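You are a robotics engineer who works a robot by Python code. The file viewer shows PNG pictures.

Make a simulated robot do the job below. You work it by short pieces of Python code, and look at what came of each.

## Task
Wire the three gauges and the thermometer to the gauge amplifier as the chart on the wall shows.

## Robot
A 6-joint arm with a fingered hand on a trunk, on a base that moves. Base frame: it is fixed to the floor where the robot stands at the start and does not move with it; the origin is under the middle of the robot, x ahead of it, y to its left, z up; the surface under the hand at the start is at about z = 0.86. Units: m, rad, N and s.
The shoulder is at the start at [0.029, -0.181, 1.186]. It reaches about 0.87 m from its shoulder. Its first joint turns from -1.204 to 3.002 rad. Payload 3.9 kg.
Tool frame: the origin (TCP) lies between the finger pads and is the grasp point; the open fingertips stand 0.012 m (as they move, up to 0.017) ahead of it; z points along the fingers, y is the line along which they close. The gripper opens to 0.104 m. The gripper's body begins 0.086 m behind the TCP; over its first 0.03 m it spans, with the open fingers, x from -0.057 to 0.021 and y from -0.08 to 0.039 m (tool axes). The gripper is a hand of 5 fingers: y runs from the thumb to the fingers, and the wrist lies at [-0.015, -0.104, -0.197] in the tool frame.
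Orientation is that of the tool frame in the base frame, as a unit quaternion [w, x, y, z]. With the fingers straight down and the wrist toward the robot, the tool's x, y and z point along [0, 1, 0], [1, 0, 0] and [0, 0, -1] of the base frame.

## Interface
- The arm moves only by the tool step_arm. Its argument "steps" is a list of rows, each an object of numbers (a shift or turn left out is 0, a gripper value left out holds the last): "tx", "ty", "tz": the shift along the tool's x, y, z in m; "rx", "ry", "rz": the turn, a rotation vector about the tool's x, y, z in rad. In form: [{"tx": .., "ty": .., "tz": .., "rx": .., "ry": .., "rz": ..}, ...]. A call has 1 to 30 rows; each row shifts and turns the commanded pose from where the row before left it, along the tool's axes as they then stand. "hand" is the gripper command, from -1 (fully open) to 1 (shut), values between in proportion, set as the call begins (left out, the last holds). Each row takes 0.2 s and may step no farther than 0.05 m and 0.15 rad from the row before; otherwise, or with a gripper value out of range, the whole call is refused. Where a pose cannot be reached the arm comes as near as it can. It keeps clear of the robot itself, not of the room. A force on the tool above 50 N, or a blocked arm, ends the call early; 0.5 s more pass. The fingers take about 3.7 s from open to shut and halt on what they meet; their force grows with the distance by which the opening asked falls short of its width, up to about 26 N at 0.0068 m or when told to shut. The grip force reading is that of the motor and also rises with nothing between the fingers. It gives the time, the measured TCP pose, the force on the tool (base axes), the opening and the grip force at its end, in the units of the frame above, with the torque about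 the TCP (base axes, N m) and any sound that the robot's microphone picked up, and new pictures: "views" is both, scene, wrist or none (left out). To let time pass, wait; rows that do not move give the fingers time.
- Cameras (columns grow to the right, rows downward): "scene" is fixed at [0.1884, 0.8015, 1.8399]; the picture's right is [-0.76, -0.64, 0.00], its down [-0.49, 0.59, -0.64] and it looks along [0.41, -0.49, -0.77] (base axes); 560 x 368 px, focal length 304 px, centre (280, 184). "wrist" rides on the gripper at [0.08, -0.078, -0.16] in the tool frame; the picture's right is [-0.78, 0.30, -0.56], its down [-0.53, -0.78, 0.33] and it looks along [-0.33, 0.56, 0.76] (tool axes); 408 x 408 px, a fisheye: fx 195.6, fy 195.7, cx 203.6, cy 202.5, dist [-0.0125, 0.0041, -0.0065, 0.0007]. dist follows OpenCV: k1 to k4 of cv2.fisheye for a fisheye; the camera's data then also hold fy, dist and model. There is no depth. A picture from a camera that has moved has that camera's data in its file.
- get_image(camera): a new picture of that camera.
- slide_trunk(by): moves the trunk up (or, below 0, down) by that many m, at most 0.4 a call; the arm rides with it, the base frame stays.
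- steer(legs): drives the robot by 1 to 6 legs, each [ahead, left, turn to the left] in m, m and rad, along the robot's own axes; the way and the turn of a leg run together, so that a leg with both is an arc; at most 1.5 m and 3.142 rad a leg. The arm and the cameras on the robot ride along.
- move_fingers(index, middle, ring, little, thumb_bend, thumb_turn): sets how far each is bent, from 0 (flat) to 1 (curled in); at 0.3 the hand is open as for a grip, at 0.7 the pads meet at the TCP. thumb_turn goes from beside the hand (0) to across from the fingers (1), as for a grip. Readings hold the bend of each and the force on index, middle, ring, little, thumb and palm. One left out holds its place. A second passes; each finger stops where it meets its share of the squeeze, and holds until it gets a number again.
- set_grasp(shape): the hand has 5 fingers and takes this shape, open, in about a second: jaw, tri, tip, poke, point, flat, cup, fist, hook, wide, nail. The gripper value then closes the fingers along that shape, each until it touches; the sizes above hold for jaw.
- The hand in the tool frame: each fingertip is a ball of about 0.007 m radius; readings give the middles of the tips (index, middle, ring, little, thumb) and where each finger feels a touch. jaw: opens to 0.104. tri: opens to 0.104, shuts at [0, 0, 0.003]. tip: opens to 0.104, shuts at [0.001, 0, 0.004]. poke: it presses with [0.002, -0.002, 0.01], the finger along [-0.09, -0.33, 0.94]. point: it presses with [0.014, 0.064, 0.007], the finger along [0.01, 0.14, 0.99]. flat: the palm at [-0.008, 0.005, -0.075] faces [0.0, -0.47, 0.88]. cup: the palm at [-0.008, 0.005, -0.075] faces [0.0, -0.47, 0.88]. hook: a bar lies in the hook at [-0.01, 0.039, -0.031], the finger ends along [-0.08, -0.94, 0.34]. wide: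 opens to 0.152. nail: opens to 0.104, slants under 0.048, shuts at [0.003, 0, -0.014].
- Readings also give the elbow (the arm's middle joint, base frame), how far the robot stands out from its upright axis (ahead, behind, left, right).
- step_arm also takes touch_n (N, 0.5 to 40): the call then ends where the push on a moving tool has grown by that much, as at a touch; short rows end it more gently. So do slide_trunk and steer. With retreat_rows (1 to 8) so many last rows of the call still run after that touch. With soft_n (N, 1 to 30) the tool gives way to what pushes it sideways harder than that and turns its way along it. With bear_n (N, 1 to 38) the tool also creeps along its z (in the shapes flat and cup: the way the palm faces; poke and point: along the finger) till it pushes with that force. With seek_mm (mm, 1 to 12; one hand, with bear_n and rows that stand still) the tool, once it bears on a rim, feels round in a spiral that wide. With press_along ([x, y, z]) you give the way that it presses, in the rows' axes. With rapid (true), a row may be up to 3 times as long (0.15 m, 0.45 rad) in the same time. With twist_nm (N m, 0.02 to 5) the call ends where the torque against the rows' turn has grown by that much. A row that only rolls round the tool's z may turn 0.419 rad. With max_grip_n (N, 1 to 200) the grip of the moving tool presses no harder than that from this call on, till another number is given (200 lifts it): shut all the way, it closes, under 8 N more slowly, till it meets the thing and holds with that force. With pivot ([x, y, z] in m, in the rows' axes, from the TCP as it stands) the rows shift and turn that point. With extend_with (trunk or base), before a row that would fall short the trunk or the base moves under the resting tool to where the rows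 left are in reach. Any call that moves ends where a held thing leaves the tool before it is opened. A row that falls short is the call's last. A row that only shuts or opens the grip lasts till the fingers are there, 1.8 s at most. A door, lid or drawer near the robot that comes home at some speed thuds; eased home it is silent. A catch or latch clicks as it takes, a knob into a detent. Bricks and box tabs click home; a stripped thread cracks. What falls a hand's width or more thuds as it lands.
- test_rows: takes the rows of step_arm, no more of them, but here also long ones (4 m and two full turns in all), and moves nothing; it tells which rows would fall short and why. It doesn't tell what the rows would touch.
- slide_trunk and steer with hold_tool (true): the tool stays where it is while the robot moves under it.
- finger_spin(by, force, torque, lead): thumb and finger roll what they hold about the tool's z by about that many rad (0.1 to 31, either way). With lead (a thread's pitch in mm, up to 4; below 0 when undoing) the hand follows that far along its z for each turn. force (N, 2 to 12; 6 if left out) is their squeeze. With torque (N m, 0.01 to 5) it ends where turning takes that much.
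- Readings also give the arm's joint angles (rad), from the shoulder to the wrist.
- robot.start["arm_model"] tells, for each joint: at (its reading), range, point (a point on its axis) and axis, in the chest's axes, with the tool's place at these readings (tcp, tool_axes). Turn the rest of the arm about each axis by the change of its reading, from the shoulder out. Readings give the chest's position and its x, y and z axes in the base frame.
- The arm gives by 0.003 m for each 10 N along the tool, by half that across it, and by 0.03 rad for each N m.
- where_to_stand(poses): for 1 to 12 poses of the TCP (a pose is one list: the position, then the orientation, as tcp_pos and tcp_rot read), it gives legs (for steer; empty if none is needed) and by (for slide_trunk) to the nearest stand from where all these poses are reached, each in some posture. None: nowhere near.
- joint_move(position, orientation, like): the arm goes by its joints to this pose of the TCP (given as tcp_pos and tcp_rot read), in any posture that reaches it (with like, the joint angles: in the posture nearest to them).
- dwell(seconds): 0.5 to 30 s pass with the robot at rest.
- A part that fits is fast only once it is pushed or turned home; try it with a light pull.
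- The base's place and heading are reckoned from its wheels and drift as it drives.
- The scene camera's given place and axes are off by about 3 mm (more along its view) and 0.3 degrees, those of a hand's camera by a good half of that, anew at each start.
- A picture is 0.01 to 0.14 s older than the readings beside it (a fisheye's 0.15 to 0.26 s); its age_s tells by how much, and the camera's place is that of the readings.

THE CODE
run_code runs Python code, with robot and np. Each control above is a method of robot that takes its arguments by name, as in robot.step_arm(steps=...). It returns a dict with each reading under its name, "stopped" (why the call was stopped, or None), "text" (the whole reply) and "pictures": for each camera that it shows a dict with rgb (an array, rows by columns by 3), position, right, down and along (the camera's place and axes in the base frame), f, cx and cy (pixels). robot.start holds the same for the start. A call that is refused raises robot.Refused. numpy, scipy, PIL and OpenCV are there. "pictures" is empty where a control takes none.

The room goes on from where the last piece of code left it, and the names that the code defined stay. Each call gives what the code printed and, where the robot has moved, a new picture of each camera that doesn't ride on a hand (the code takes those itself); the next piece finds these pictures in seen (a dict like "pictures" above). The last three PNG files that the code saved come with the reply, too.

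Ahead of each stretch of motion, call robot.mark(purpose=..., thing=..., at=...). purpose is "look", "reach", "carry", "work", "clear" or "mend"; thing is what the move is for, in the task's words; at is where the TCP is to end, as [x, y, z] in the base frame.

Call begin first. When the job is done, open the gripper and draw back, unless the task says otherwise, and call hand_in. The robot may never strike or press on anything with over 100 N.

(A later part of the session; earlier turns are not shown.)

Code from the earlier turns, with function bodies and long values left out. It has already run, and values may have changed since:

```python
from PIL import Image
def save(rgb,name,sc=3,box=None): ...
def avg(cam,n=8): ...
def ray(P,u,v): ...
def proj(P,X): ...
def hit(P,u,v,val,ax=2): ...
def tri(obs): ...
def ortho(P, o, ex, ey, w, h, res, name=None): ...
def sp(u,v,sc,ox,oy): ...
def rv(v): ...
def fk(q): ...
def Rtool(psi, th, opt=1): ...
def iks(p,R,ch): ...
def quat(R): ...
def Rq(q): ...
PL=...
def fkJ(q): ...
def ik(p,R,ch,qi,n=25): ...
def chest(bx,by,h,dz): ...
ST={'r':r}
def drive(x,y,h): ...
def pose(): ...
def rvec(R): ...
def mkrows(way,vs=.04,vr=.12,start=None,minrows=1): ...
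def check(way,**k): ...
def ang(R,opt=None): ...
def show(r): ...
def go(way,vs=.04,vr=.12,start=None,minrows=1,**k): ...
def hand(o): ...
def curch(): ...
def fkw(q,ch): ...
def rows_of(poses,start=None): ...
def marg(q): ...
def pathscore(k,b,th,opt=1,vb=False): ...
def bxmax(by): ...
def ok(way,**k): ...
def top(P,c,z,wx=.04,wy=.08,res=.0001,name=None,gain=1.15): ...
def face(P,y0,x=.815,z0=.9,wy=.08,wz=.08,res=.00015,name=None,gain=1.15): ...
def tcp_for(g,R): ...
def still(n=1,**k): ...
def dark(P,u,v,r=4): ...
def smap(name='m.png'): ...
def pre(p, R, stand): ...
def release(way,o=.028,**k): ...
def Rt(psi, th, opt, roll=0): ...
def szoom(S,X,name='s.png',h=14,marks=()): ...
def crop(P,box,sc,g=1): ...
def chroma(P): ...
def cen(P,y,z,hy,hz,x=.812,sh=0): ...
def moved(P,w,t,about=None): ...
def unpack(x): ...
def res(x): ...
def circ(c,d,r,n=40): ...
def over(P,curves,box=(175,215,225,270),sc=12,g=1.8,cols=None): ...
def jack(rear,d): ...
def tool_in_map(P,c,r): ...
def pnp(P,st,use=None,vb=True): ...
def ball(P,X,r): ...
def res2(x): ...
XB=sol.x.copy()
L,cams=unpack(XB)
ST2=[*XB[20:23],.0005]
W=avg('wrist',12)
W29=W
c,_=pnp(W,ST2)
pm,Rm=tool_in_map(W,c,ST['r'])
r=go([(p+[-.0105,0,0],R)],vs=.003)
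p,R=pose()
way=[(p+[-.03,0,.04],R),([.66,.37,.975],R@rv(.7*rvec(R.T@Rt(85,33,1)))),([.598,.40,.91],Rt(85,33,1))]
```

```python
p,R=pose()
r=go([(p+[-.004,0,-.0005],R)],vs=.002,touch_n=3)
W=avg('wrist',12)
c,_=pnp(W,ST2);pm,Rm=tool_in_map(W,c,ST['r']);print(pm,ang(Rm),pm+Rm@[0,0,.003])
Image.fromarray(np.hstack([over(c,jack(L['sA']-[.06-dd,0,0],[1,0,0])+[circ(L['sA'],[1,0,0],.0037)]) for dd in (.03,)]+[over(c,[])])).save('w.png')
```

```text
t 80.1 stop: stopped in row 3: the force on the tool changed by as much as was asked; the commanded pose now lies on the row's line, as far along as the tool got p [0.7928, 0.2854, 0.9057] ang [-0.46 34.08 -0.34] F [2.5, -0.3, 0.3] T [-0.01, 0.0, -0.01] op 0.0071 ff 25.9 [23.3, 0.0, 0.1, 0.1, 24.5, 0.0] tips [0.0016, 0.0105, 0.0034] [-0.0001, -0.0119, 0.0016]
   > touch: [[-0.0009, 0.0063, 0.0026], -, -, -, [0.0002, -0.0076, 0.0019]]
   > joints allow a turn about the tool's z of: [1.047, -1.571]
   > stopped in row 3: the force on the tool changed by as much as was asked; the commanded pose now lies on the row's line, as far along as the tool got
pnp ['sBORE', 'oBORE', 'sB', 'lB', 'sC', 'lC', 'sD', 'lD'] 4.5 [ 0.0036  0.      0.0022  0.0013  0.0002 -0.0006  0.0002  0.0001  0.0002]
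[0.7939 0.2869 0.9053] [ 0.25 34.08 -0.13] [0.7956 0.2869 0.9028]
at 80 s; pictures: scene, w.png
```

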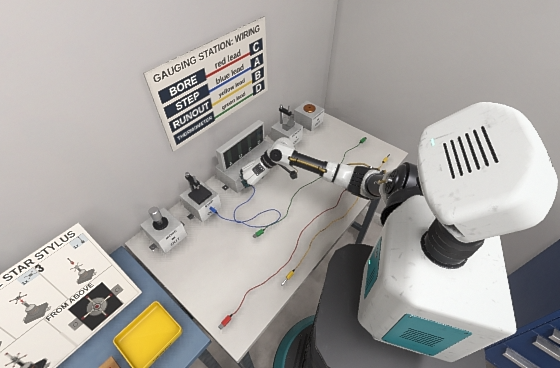

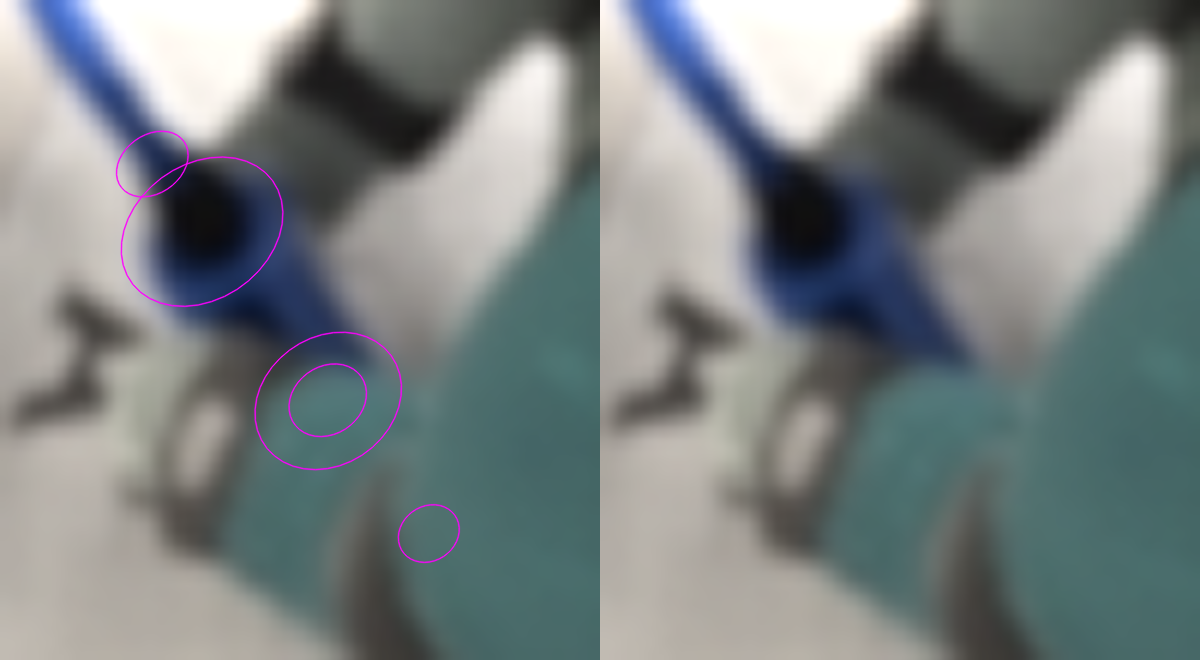

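```python
def cal(P):
    Cm=np.c_[P['right'],P['down'],P['along']];return moved(P,Cm@XB[11:14],Cm@XB[14:17])
p,R=pose()
robot.mark(purpose='clear',thing='blue lead plug in amplifier socket A',at=[float(v) for v in p])
still(1,hand=hand(.031))
ST['opt']=1
way=[(p+[-.03,0,.04],R),([.66,.37,.975],R@rv(.7*rvec(R.T@Rt(85,33,1)))),([.598,.40,.91],Rt(85,33,1))]
robot.mark(purpose='reach',thing='green lead, left plug',at=[0.617,0.405,0.872])
go(way)
W=avg('wrist',12);W30=W;save(W['rgb'],'w2.png',3);top(cal(W),[.617,.405],.866,wx=.07,wy=.11,name='o.png');S=smap()
```

```text
t 81.7 stop: None p [0.7924, 0.2852, 0.9083] ang [-0.43 34.08 -0.23] F [0.7, 0.0, 0.2] T [-0.02, 0.01, 0.01] op 0.0323 ff 0.0 [0.0, 0.0, 0.0, 0.0, 0.0, 0.1] tips [-0.0001, 0.0227, 0.004] [0.0005, -0.0242, 0.0037]
   > mean force: [0.62, -0.42, -0.87]
   > joints allow a turn about the tool's z of: [1.047, -1.571]
t 86.6 stop: None p [0.5982, 0.4007, 0.9092] ang [84.98 33.33  0.1 ] F [-0.7, -0.2, 0.3] T [0.0, -0.04, 0.03] op 0.0316 ff 0.1 [0.1, 0.0, 0.1, 0.0, 0.1, 0.0] tips [-0.0001, 0.0227, 0.004] [0.0005, -0.0242, 0.0037]
   > joints allow a turn about the tool's z of: [1.396, -2.967]
at 87 s; pictures: scene, w2.png, o.png, m.png
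```

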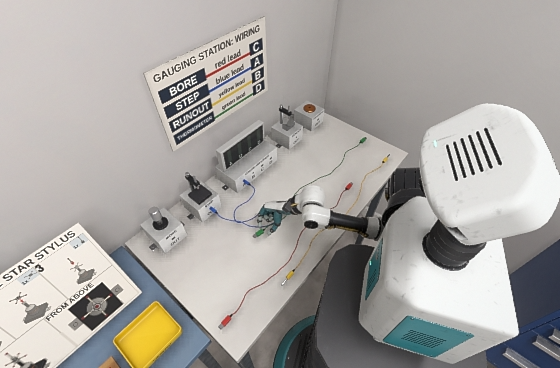

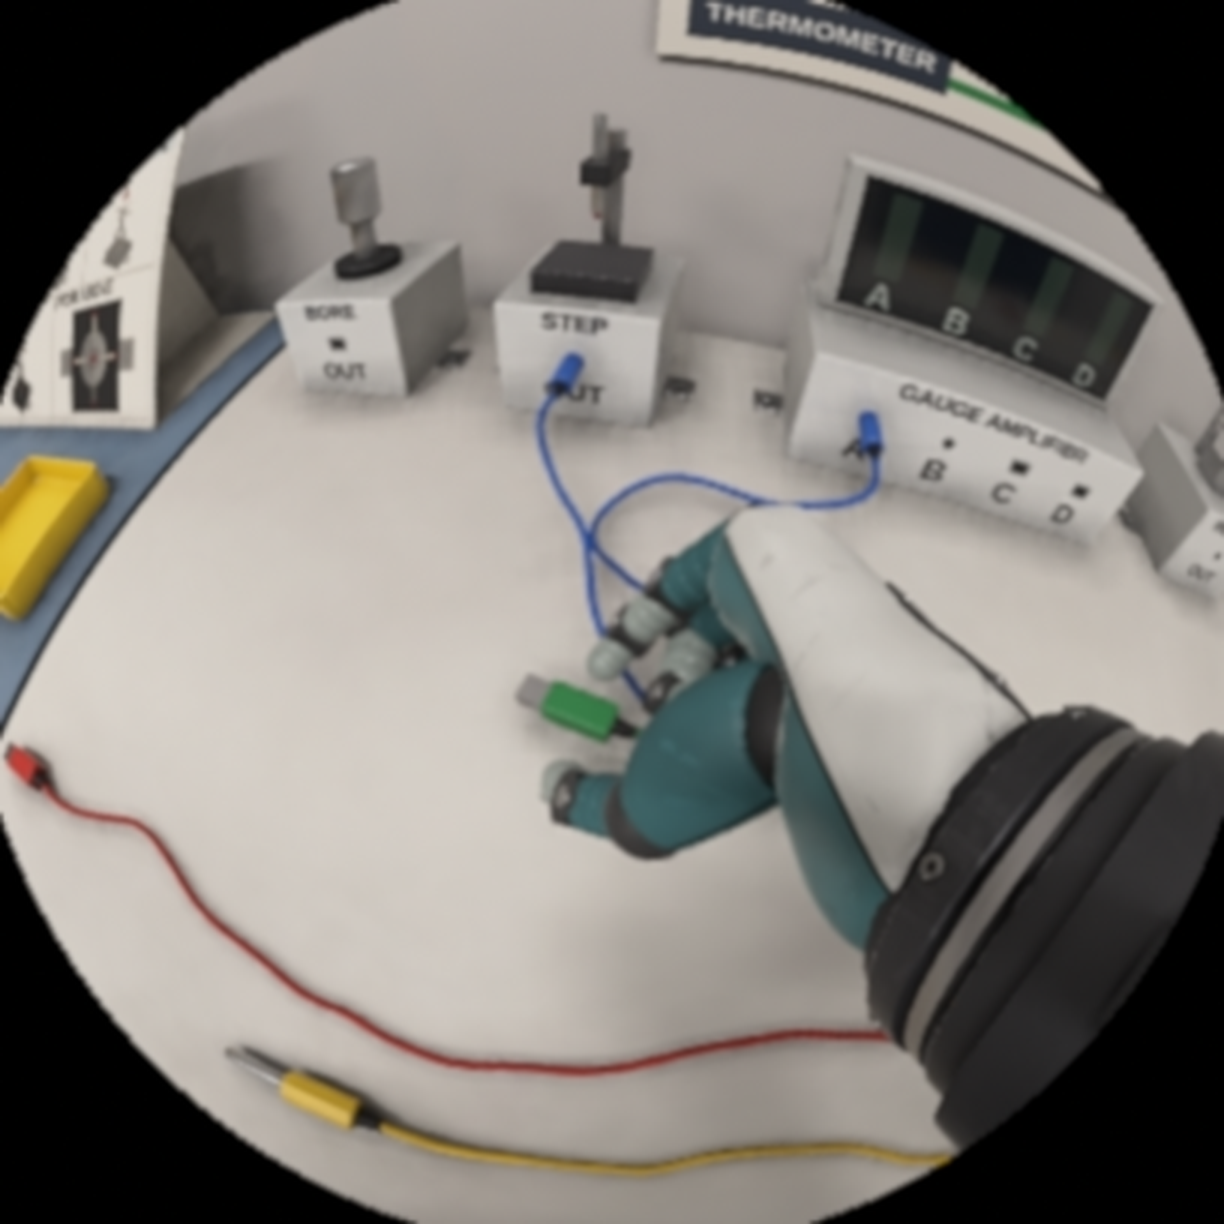

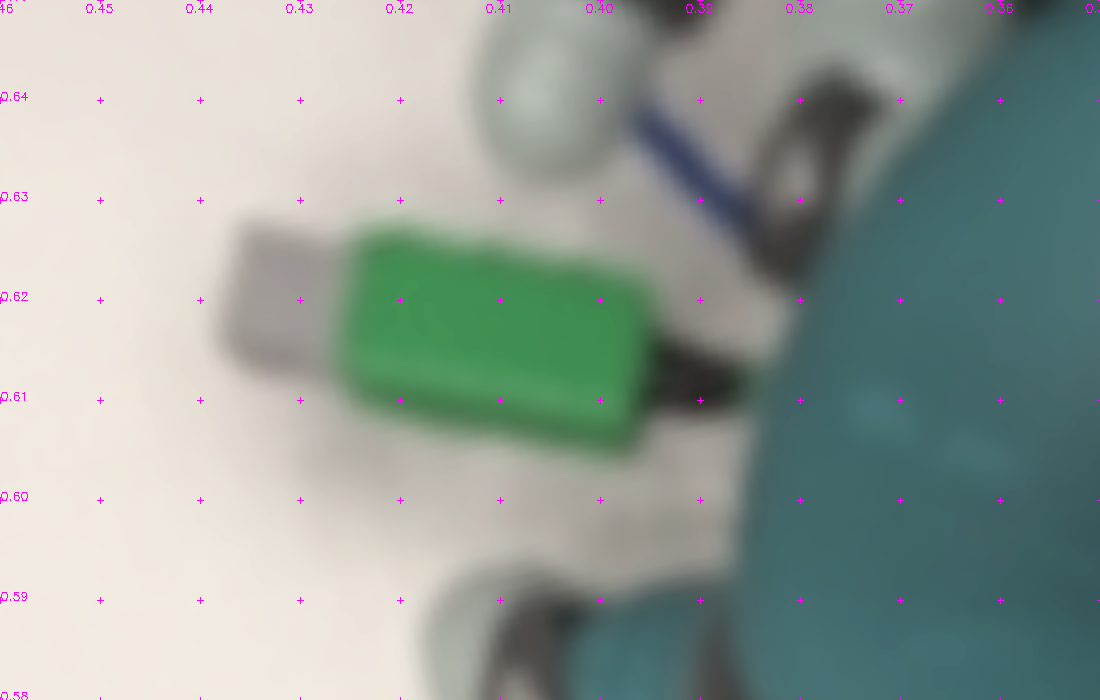

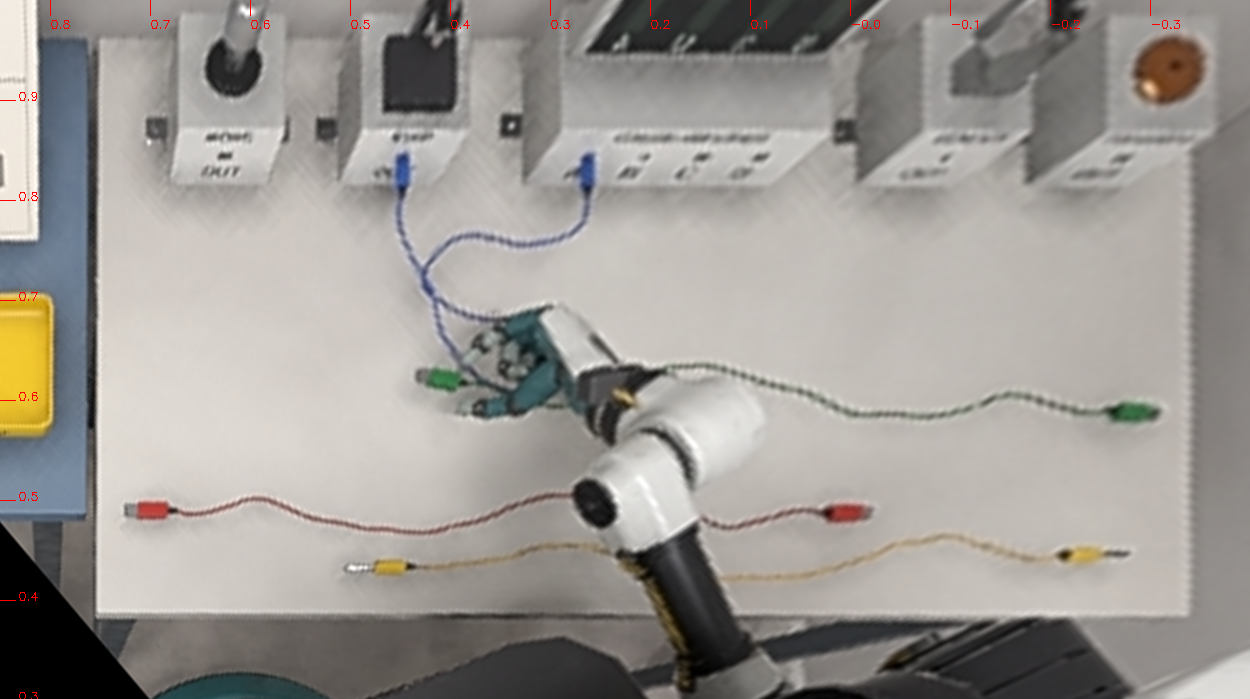

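```python
def box(c,psi,l,w,h,pitch=0,roll=0):
    Q=rv([0,0,np.radians(psi)])@rv([0,-np.radians(pitch),0])@rv([np.radians(roll),0,0]);f=lambda a:np.array(c)+(np.array(a)*[l/2,w/2,h/2])@Q.T
    return [f([[s,1,1],[s,-1,1],[s,-1,-1],[s,1,-1],[s,1,1]]) for s in (1,-1)]+[f([[1,a,b],[-1,a,b]]) for a in (1,-1) for b in (1,-1)]
c30,s_=pnp(W30,ST2);c29,_=pnp(W29,ST2);c26=cams['W26'];c22=cams['W22']
def gcen(P,u,v,r=14):
    a=P['rgbf'];g=(a[...,1]-a[...,0])/(a.sum(2)+1);jj,ii=np.mgrid[0:408,0:408];m=(np.hypot(ii-u,jj-v)<r)&(g>.08);return ii[m].mean(),jj[m].mean()
X,e=tri([(c30,*gcen(W30,193,236,16)),(c26,447/3-.5,187/3-.5),(c22,543/3-.5,185/3-.5)]);print(X,e)
ims=[]
for c in (c30,c26,c22):
    u,v=np.round(proj(c,X)).astype(int);b=(u-22,v-15,u+22,v+15);ims.append(np.hstack([over(c,box(X,79.5,.03,.016,.010),box=b,sc=14,g=1.2),over(c,[],box=b,sc=14,g=1.2)]))
Image.fromarray(np.vstack(ims)).save('w.png')
save(W30['rgb'],'w2.png',14,(70,340,135,385))
```

```text
pnp ['sBORE', 'oBORE', 'sB', 'lB', 'sC', 'lC', 'sD', 'lD'] 5.3 [ 0.0003 -0.0013 -0.0031  0.0003 -0.0008  0.0007  0.0001 -0.0002 -0.0001]
pnp ['sBORE', 'oBORE', 'sB', 'lB', 'sC', 'lC', 'sD', 'lD'] 2.6 [ 0.0022  0.0008  0.0002  0.0001  0.0001 -0.0008  0.      0.      0.    ]
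[0.6154 0.4076 0.8675] [array([-0.1 , -0.71]), array([-0.79, -0.37]), array([0.1 , 0.02])]
at 87 s; pictures: w.png, w2.png
```

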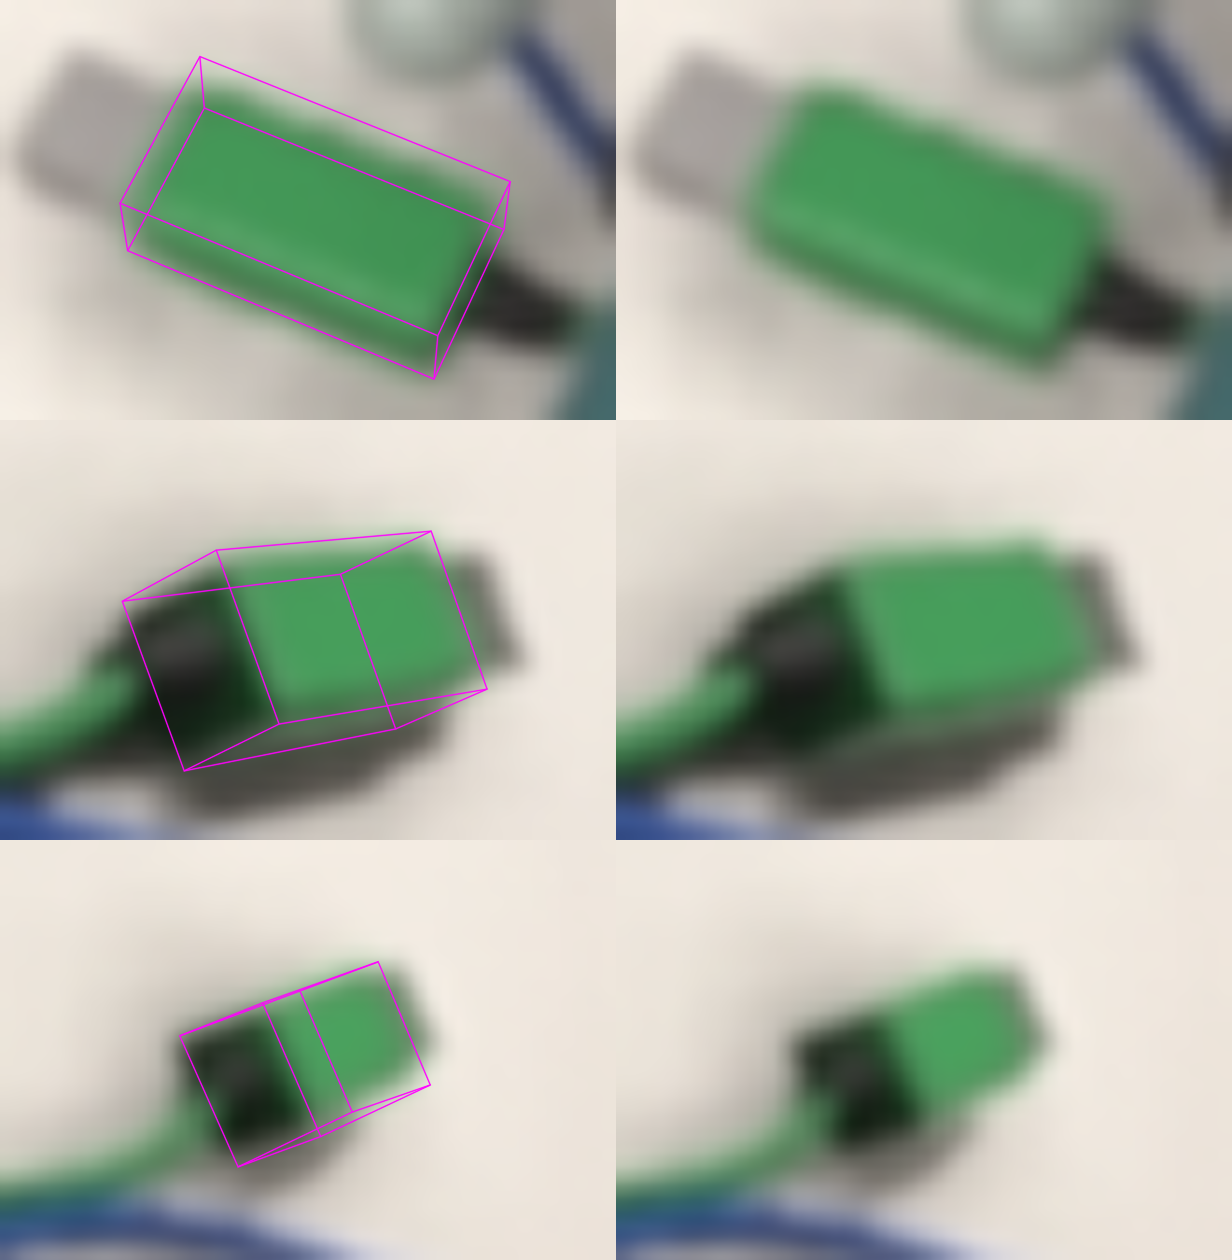

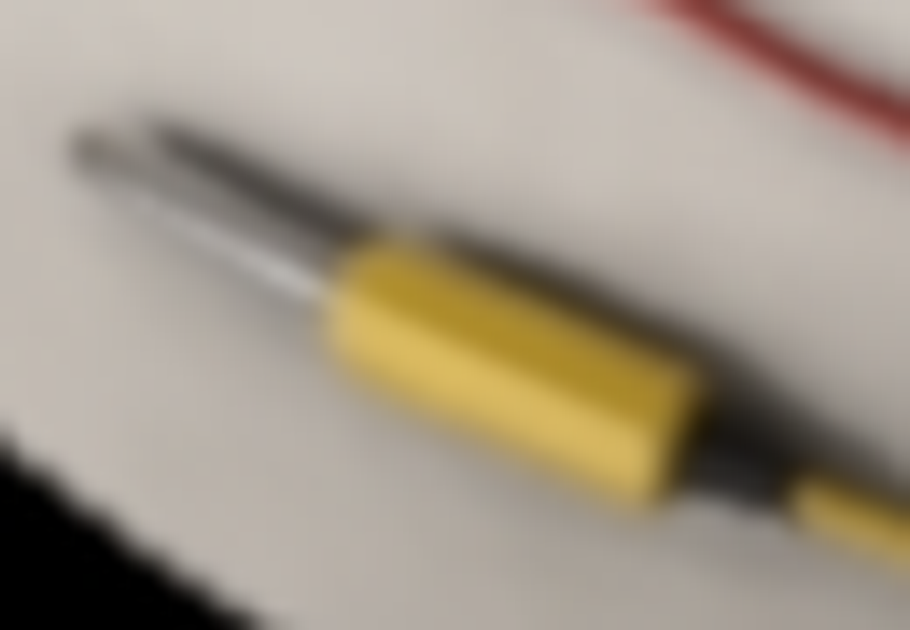

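```python
R=Rt(79,30,1)
g=np.array([.6152,.4088,0]);t=tcp_for(g,R)
go([([t[0]-.001,t[1],.888],R),([t[0],t[1],.878],R)],vs=.02,hand=hand(.026))
W=avg('wrist',12);W31=W;top(cal(W),[.617,.405],.866,wx=.07,wy=.11,name='o.png')
p,R=pose();print([p+R@np.array(ST['r']['fingertips'][i]) for i in (0,4)])
```

```text
t 87.9 stop: None p [0.6149, 0.4067, 0.8791] ang [78.65 30.02 -0.27] F [-0.2, -0.1, -0.5] T [0.03, 0.01, -0.01] op 0.0234 ff 0.0 [0.1, 0.0, 0.0, 0.0, 0.0, 0.0] tips [-0.0001, 0.0205, 0.0038] [-0.001, -0.0216, 0.0023]
   > joints allow a turn about the tool's z of: [0.524, -2.967]
[array([0.6353, 0.4044, 0.8757]), array([0.5938, 0.4112, 0.8767])]
at 88 s; pictures: scene, o.png
```

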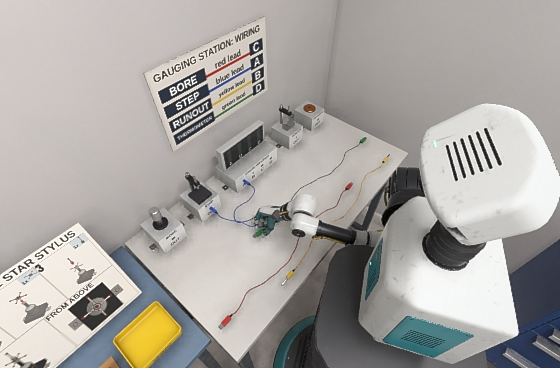

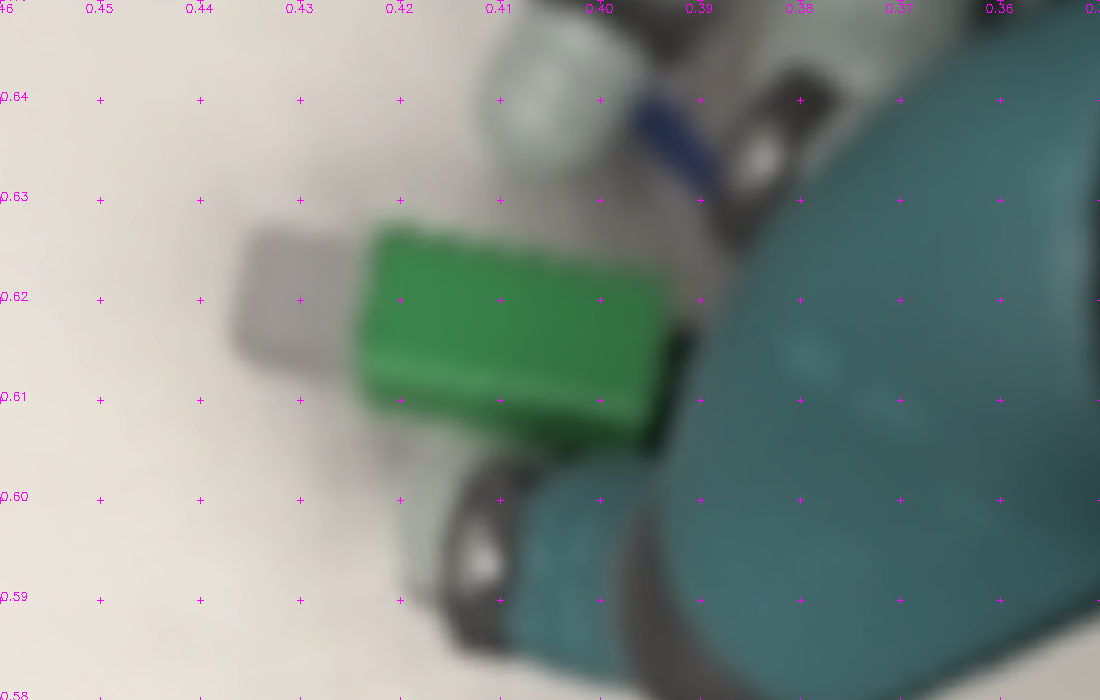

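```python
p,R=pose()
r=go([(p+[.001,-.0008,-.0095],R)],vs=.0025,touch_n=6)
if r['force'][2]<1.5 and not r['stopped']:
    p,R=pose();r=go([(p+[0,0,-.003],R)],vs=.002,touch_n=3)
r=still(1,hand=1)
W=avg('wrist',12);W32=W;r32=r;top(cal(W),[.617,.405],.866,wx=.07,wy=.11,name='o.png')
```

```text
t 89.6 stop: None p [0.6164, 0.4072, 0.8726] ang [78.66 30.14 -0.03] F [-1.0, 2.3, 6.0] T [0.05, 0.04, 0.03] op 0.0245 ff 0.0 [1.9, 0.1, 0.0, 0.1, 3.5, 0.0] tips [-0.0001, 0.0205, 0.0038] [0.0019, -0.0207, 0.0029]
   > touch: [[-0.0047, 0.0208, 0.0109], -, -, -, [-0.0042, -0.0226, 0.0122]]
   > joints allow a turn about the tool's z of: [0.524, -2.967]
t 91.2 stop: None p [0.617, 0.4062, 0.8721] ang [78.7  30.13 -0.18] F [-0.2, -0.2, 3.6] T [0.02, 0.03, 0.02] op 0.0059 ff 26.0 [27.3, 0.1, 0.0, 0.1, 28.1, 0.0] tips [0.0011, 0.009, 0.0044] [0.0003, -0.0142, 0.0035]
   > mean force: [-0.15, -0.31, 5.12]
   > touch: [[0.0009, 0.0064, 0.0052], -, -, -, [0.0006, -0.0102, 0.0037]]
   > joints allow a turn about the tool's z of: [0.524, -2.967]
at 91 s; pictures: scene, o.png
```

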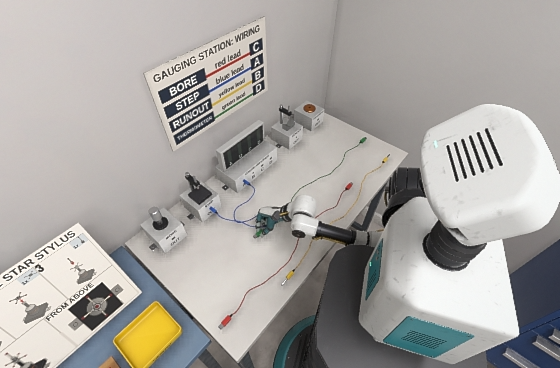

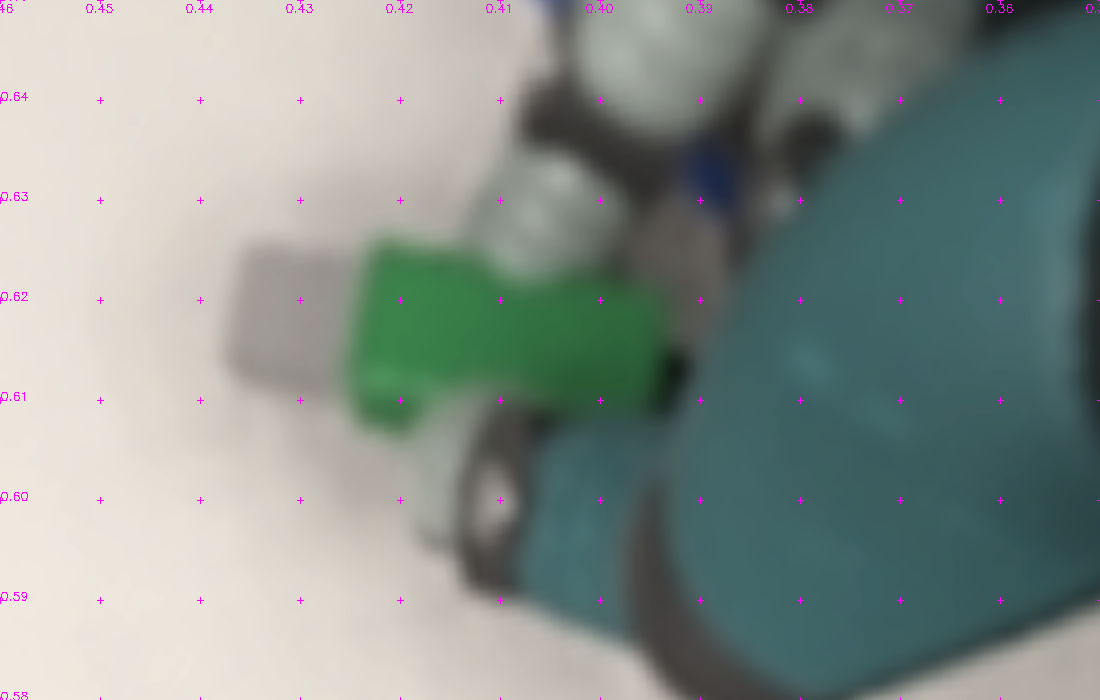

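```python
p,R=pose();TIP=R.T@(np.array([.6188,.4365,.8658])-p);print(TIP)
def from_map(X,st): return rv([0,0,-st[2]])@(np.array(X)-[.812+st[0],.3+st[1],0])+[.812,.3,0]
sk=from_map(L['sD'],ST2);print(sk)
R=Rt(-1.3,30,1);tg=sk+[-.022,0,.0005]-R@TIP
way=[([.622,.402,.905],Rt(74,30,1)),([.68,.29,.93],Rt(25,30,1)),([.735,.15,.915],Rt(2,30,1)),(tg,R)]
st=(p+[0,0,-.003],pose()[1])
if ok(way,vs=.03,start=st):
    robot.mark(purpose='carry',thing='green lead plug to amplifier socket D',at=[0.792,0.118,0.911])
    go(way,vs=.03,start=st)
    W=avg('wrist',12);W33=W;p,R=pose();t=p+R@TIP;print(t)
    top(cal(W),[.785,.12],t[2],wx=.09,wy=.06,name='o.png',gain=1.3);save(W['rgb'],'w2.png',2.5);S=smap()
```

```text
[ 0.0228 -0.0042  0.0206]
[0.8106 0.119  0.9044]
every row is in reach
t 95.5 stop: None p [0.7591, 0.1167, 0.9121] ang [-1.2  30.02  0.04] F [0.0, 0.2, 0.7] T [0.03, 0.01, -0.02] op 0.0075 ff 11.6 [11.8, 0.0, 0.0, 0.1, 11.8, 0.0] tips [0.0015, 0.0097, 0.0053] [0.0028, -0.0134, 0.0035]
   > touch: [[0.002, 0.0055, 0.0046], -, -, -, [0.0022, -0.0088, 0.003]]
   > joints allow a turn about the tool's z of: [1.222, -1.571]
[0.7892 0.1202 0.9057]
at 96 s; pictures: scene, o.png, w2.png, m.png
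```

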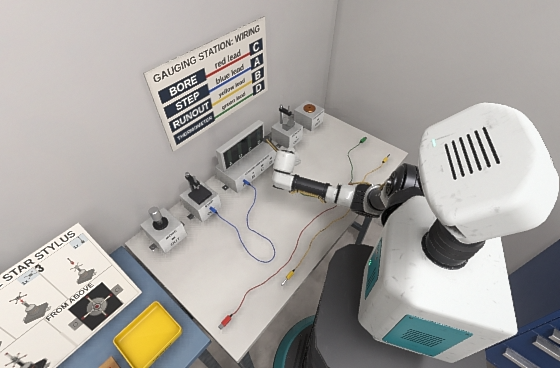

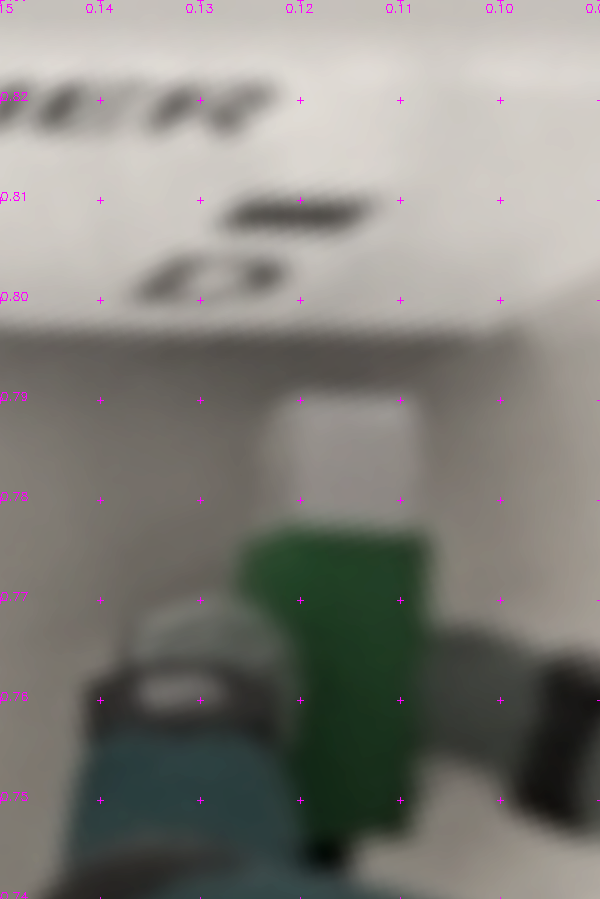

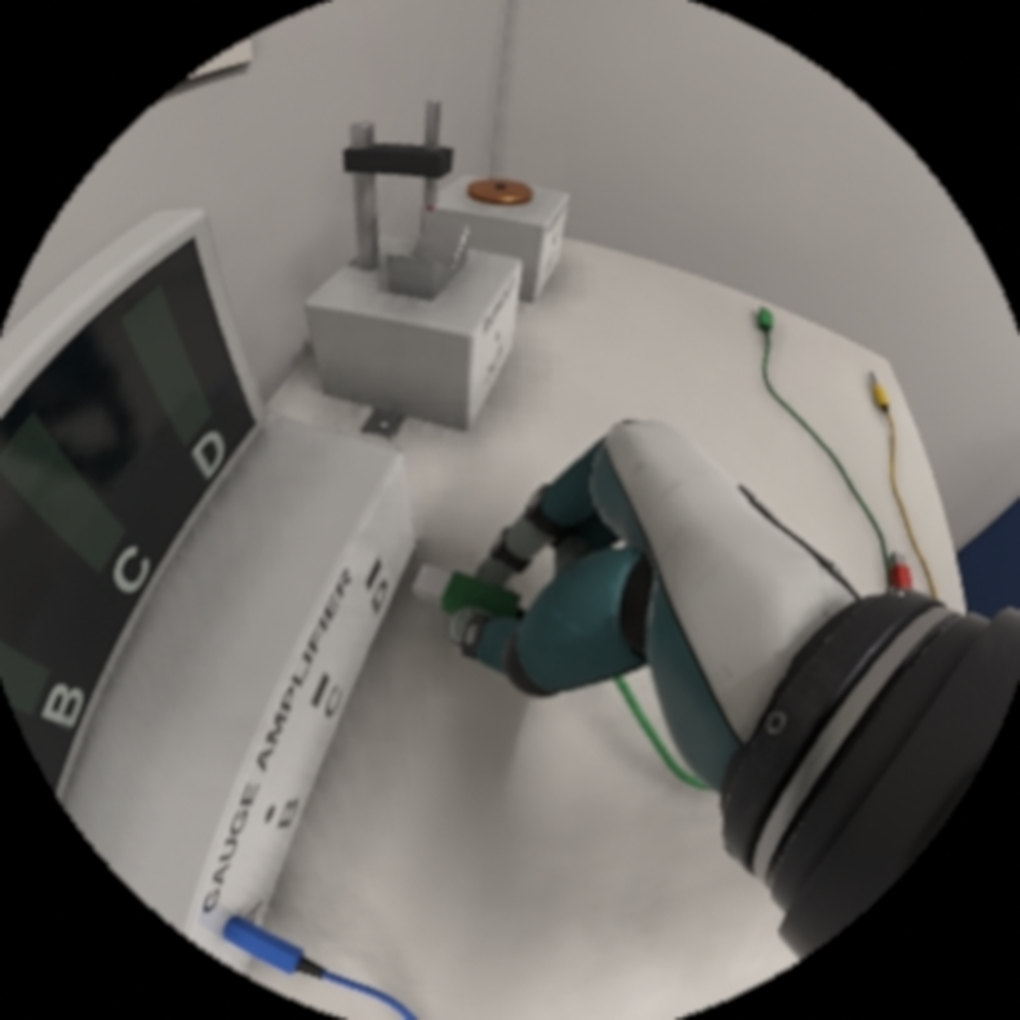

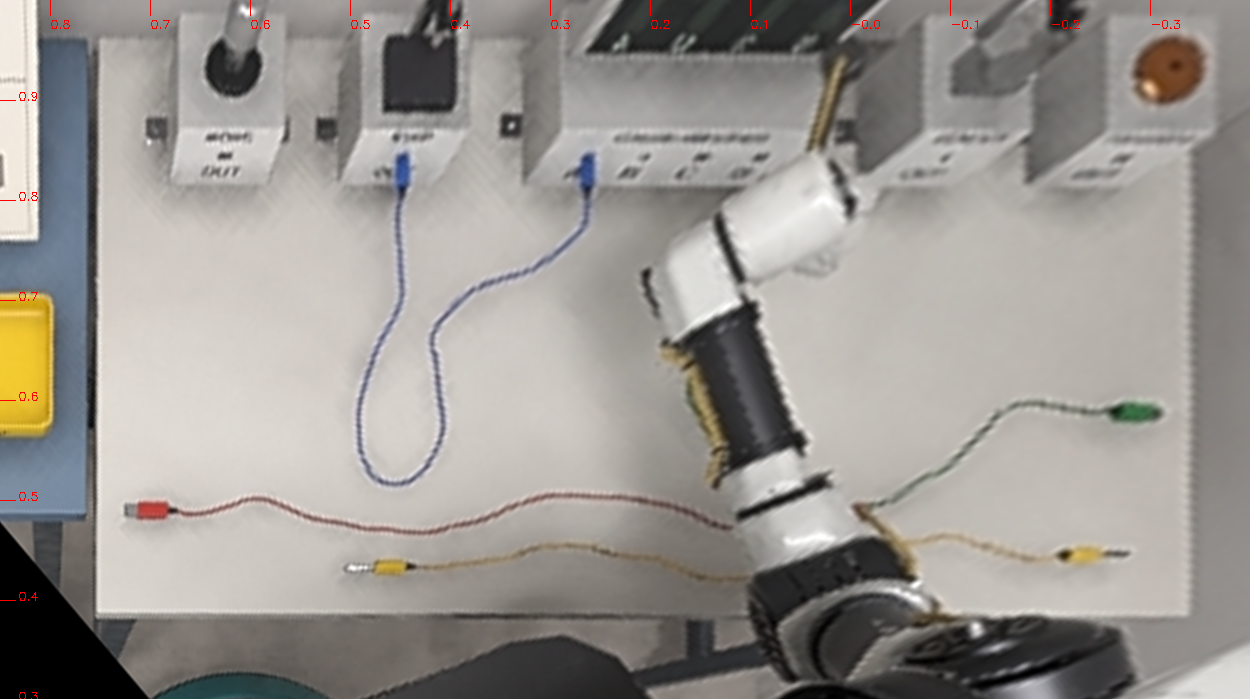

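```python
def usb(c,psi,pitch=0,roll=0):
    d=rv([0,0,np.radians(psi)])@rv([0,-np.radians(pitch),0])@[1,0,0]
    return box(c,psi,.03,.016,.011,pitch,roll)+box(np.array(c)+.0215*d,psi,.013,.0122,.0075,pitch,roll)
b=(158,215,218,260)
c33,_=pnp(W33,ST2);pm,Rm=tool_in_map(W33,c33,ST['r']);print(pm,ang(Rm))
A=np.vstack([np.hstack([over(cal(W32),usb([.6140,.4088,.8658],79.5),box=b,sc=10,g=1.2),over(W32,[],box=b,sc=10,g=1.2)]),
 np.hstack([over(cal(W33),usb([.7616,.1178,.9057],-3.7),box=b,sc=10,g=2),over(W33,[],box=b,sc=10,g=2)])])
Image.fromarray(A).save('w.png')
for r_,X in ((r32,[.6140,.4088,.8658]),(ST['r'],[.7616,.1178,.9057])): print(Rq(r_['tcp_rot']).T@(np.array(X)-r_['tcp_pos']))
```

```text
pnp ['sB', 'lB', 'sC', 'sD', 'lD'] 4.4 [-0.001   0.0013 -0.0007  0.0017 -0.0005 -0.0001  0.0002 -0.0001  0.    ]
[0.7622 0.1161 0.9121] [-0.66 29.94  0.09]
[-0.0015 -0.0034  0.0064]
[-0.0011 -0.0012  0.0068]
at 96 s; pictures: w.png
```

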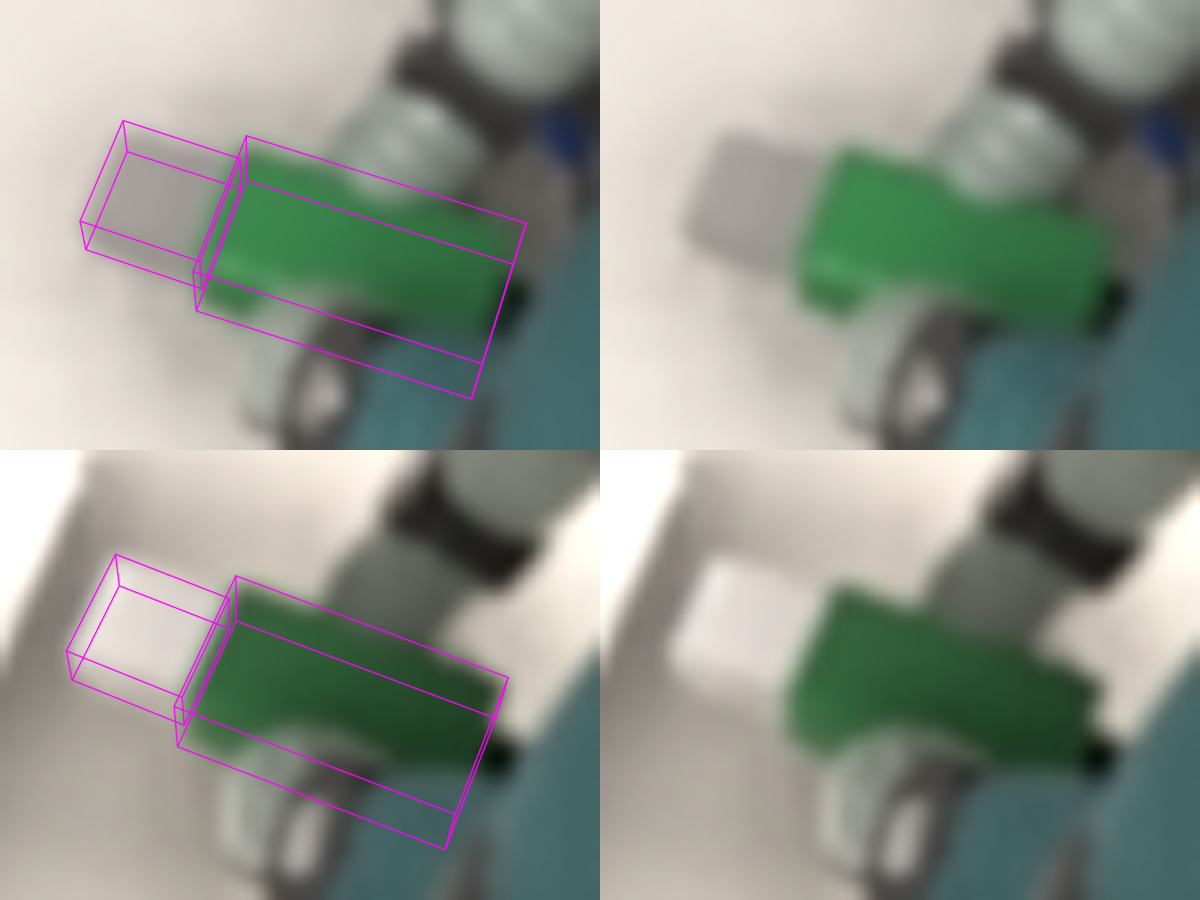

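```python
p,R=pose();TIP=R.T@(np.array([.7905,.1160,.9060])-p)
R=Rt(1.8,30,1)
go([(np.array([.8045,.1197,.9045])-R@TIP,R)],vs=.008)
W=avg('wrist',12);W34=W;p,R=pose();t=p+R@TIP;print(t)
top(cal(W),[.79,.12],t[2],wx=.08,wy=.06,name='o.png',gain=1.3)
```

```text
t 96.7 stop: None p [0.772, 0.1189, 0.9124] ang [ 1.5  30.02  0.16] F [0.5, 0.4, -0.3] T [-0.02, 0.01, -0.02] op 0.0075 ff 11.8 [11.7, 0.0, 0.0, 0.0, 11.8, 0.0] tips [0.0015, 0.0097, 0.0053] [0.0028, -0.0134, 0.0035]
   > touch: [[0.0029, 0.006, 0.0041], -, -, -, [0.002, -0.0091, 0.0026]]
   > joints allow a turn about the tool's z of: [1.222, -1.396]
[0.8034 0.1197 0.9063]
at 97 s; pictures: scene, o.png
```

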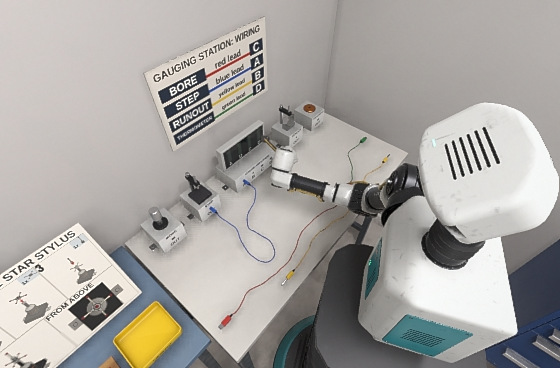

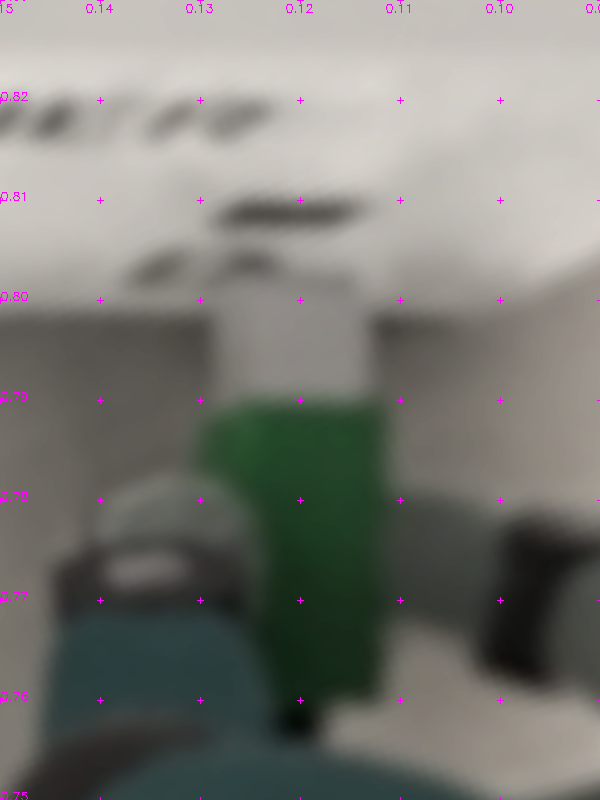

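```python
robot.mark(purpose='work',thing='green lead plug into amplifier socket D',at=[0.792,0.118,0.9105])
p,R=pose()
r=go([(p+[.002,-.0007,-.0018],R),(p+[.015,-.0008,-.0018],R)],vs=.002,touch_n=3)
W=avg('wrist',12);W35=W;p,R=pose();t=p+R@TIP;print(t)
top(cal(W),[.79,.12],t[2],wx=.08,wy=.06,name='o.png',gain=1.3)
```

```text
t 99.3 stop: stopped in row 10: the force on the tool changed by as much as was asked; the commanded pose now lies on the row's line, as far along as the tool got p [0.7839, 0.116, 0.9109] ang [ 1.5  30.02  0.16] F [-0.2, 0.0, 0.7] T [-0.02, -0.01, 0.0] op 0.0073 ff 18.3 [18.1, 0.1, 0.1, 0.0, 18.9, 0.0] tips [0.0015, 0.0097, 0.0053] [0.001, -0.0136, 0.0031]
   > touch: [[0.0017, 0.0056, 0.0036], -, -, -, [0.0007, -0.0092, 0.0028]]
   > joints allow a turn about the tool's z of: [1.396, -1.396]
   > stopped in row 10: the force on the tool changed by as much as was asked; the commanded pose now lies on the row's line, as far along as the tool got
[0.8153 0.1168 0.9048]
at 99 s; pictures: scene, o.png
```

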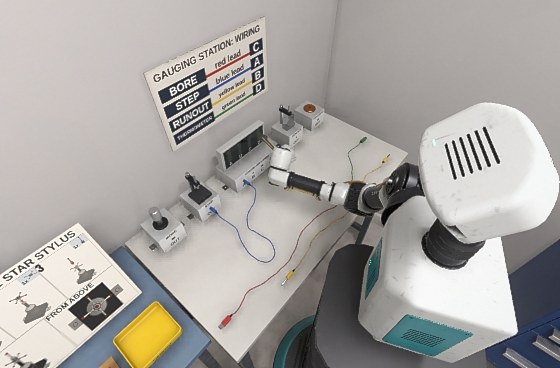

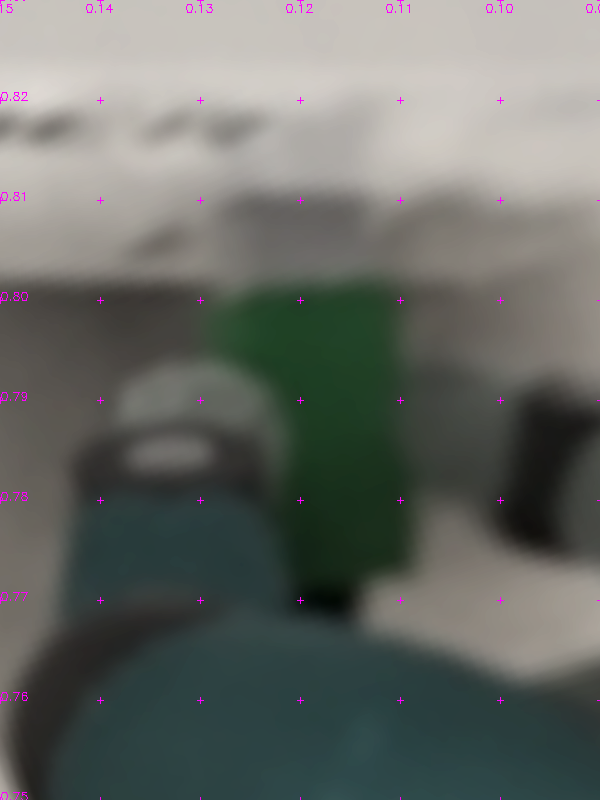

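```python
p,R=pose()
r=go([(p+[.002,.0016,0],R),(p+[.016,.0016,0],R)],vs=.002,touch_n=16)
W=avg('wrist',12);W36=W;p,R=pose();t=p+R@TIP;print(t)
top(cal(W),[.79,.12],t[2],wx=.08,wy=.06,name='o.png',gain=1.3)
```

```text
t 101.7 stop: None p [0.7919, 0.1182, 0.9117] ang [ 1.47 29.54  0.27] F [-15.6, -0.3, 1.4] T [-0.02, 0.03, -0.05] op 0.0058 ff 25.5 [25.8, 0.1, 0.1, 0.0, 26.9, 0.0] tips [0.0004, 0.0114, 0.0052] [-0.002, -0.0127, 0.002]
   > touch: [[0.0012, 0.0068, 0.0038], -, -, -, [-0.0012, -0.008, 0.002]]
   > joints allow a turn about the tool's z of: [1.396, -1.571]
[0.8232 0.1189 0.9053]
at 102 s; pictures: scene, o.png
```

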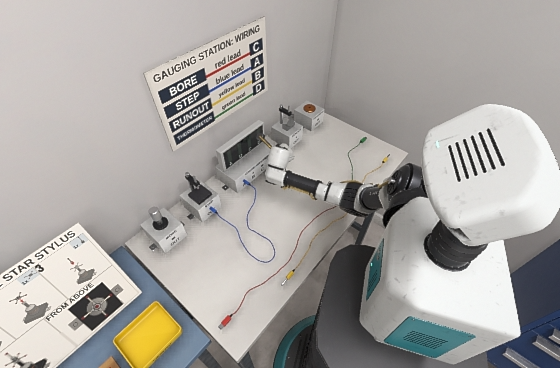

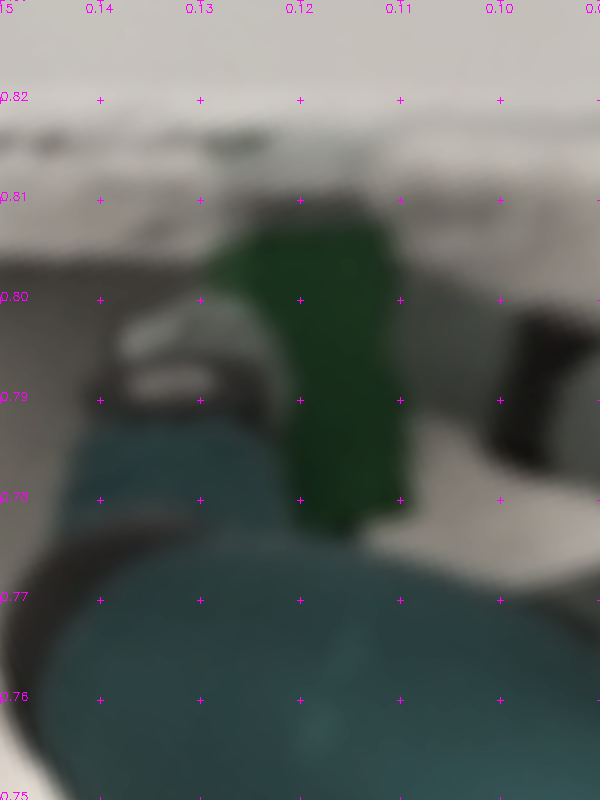

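```python
p,R=pose()
r=go([(p+[.005,.0005,-.0003],rv([0,0,np.radians(-3)])@R)],vs=.0013,vr=.02,touch_n=10)
W=avg('wrist',12);W37=W;p,R=pose();t=p+R@TIP;print(t)
top(cal(W),[.79,.12],t[2],wx=.08,wy=.06,name='o.png',gain=1.5)
```

```text
t 103.9 stop: None p [0.7987, 0.1182, 0.9117] ang [-1.67 29.44  0.51] F [-15.7, -0.2, 3.9] T [0.08, 0.04, -0.1] op 0.0057 ff 26.0 [27.2, 0.0, 0.0, 0.0, 27.4, 0.1] tips [0.0004, 0.0114, 0.0052] [-0.0036, -0.0122, 0.0027]
   > touch: [[0.0005, 0.0074, 0.0047], -, -, -, [-0.0028, -0.0068, 0.002]]
   > joints allow a turn about the tool's z of: [1.396, -1.571]
   > heard: snap
[0.83   0.1172 0.9053]
at 104 s; pictures: scene, o.png
```

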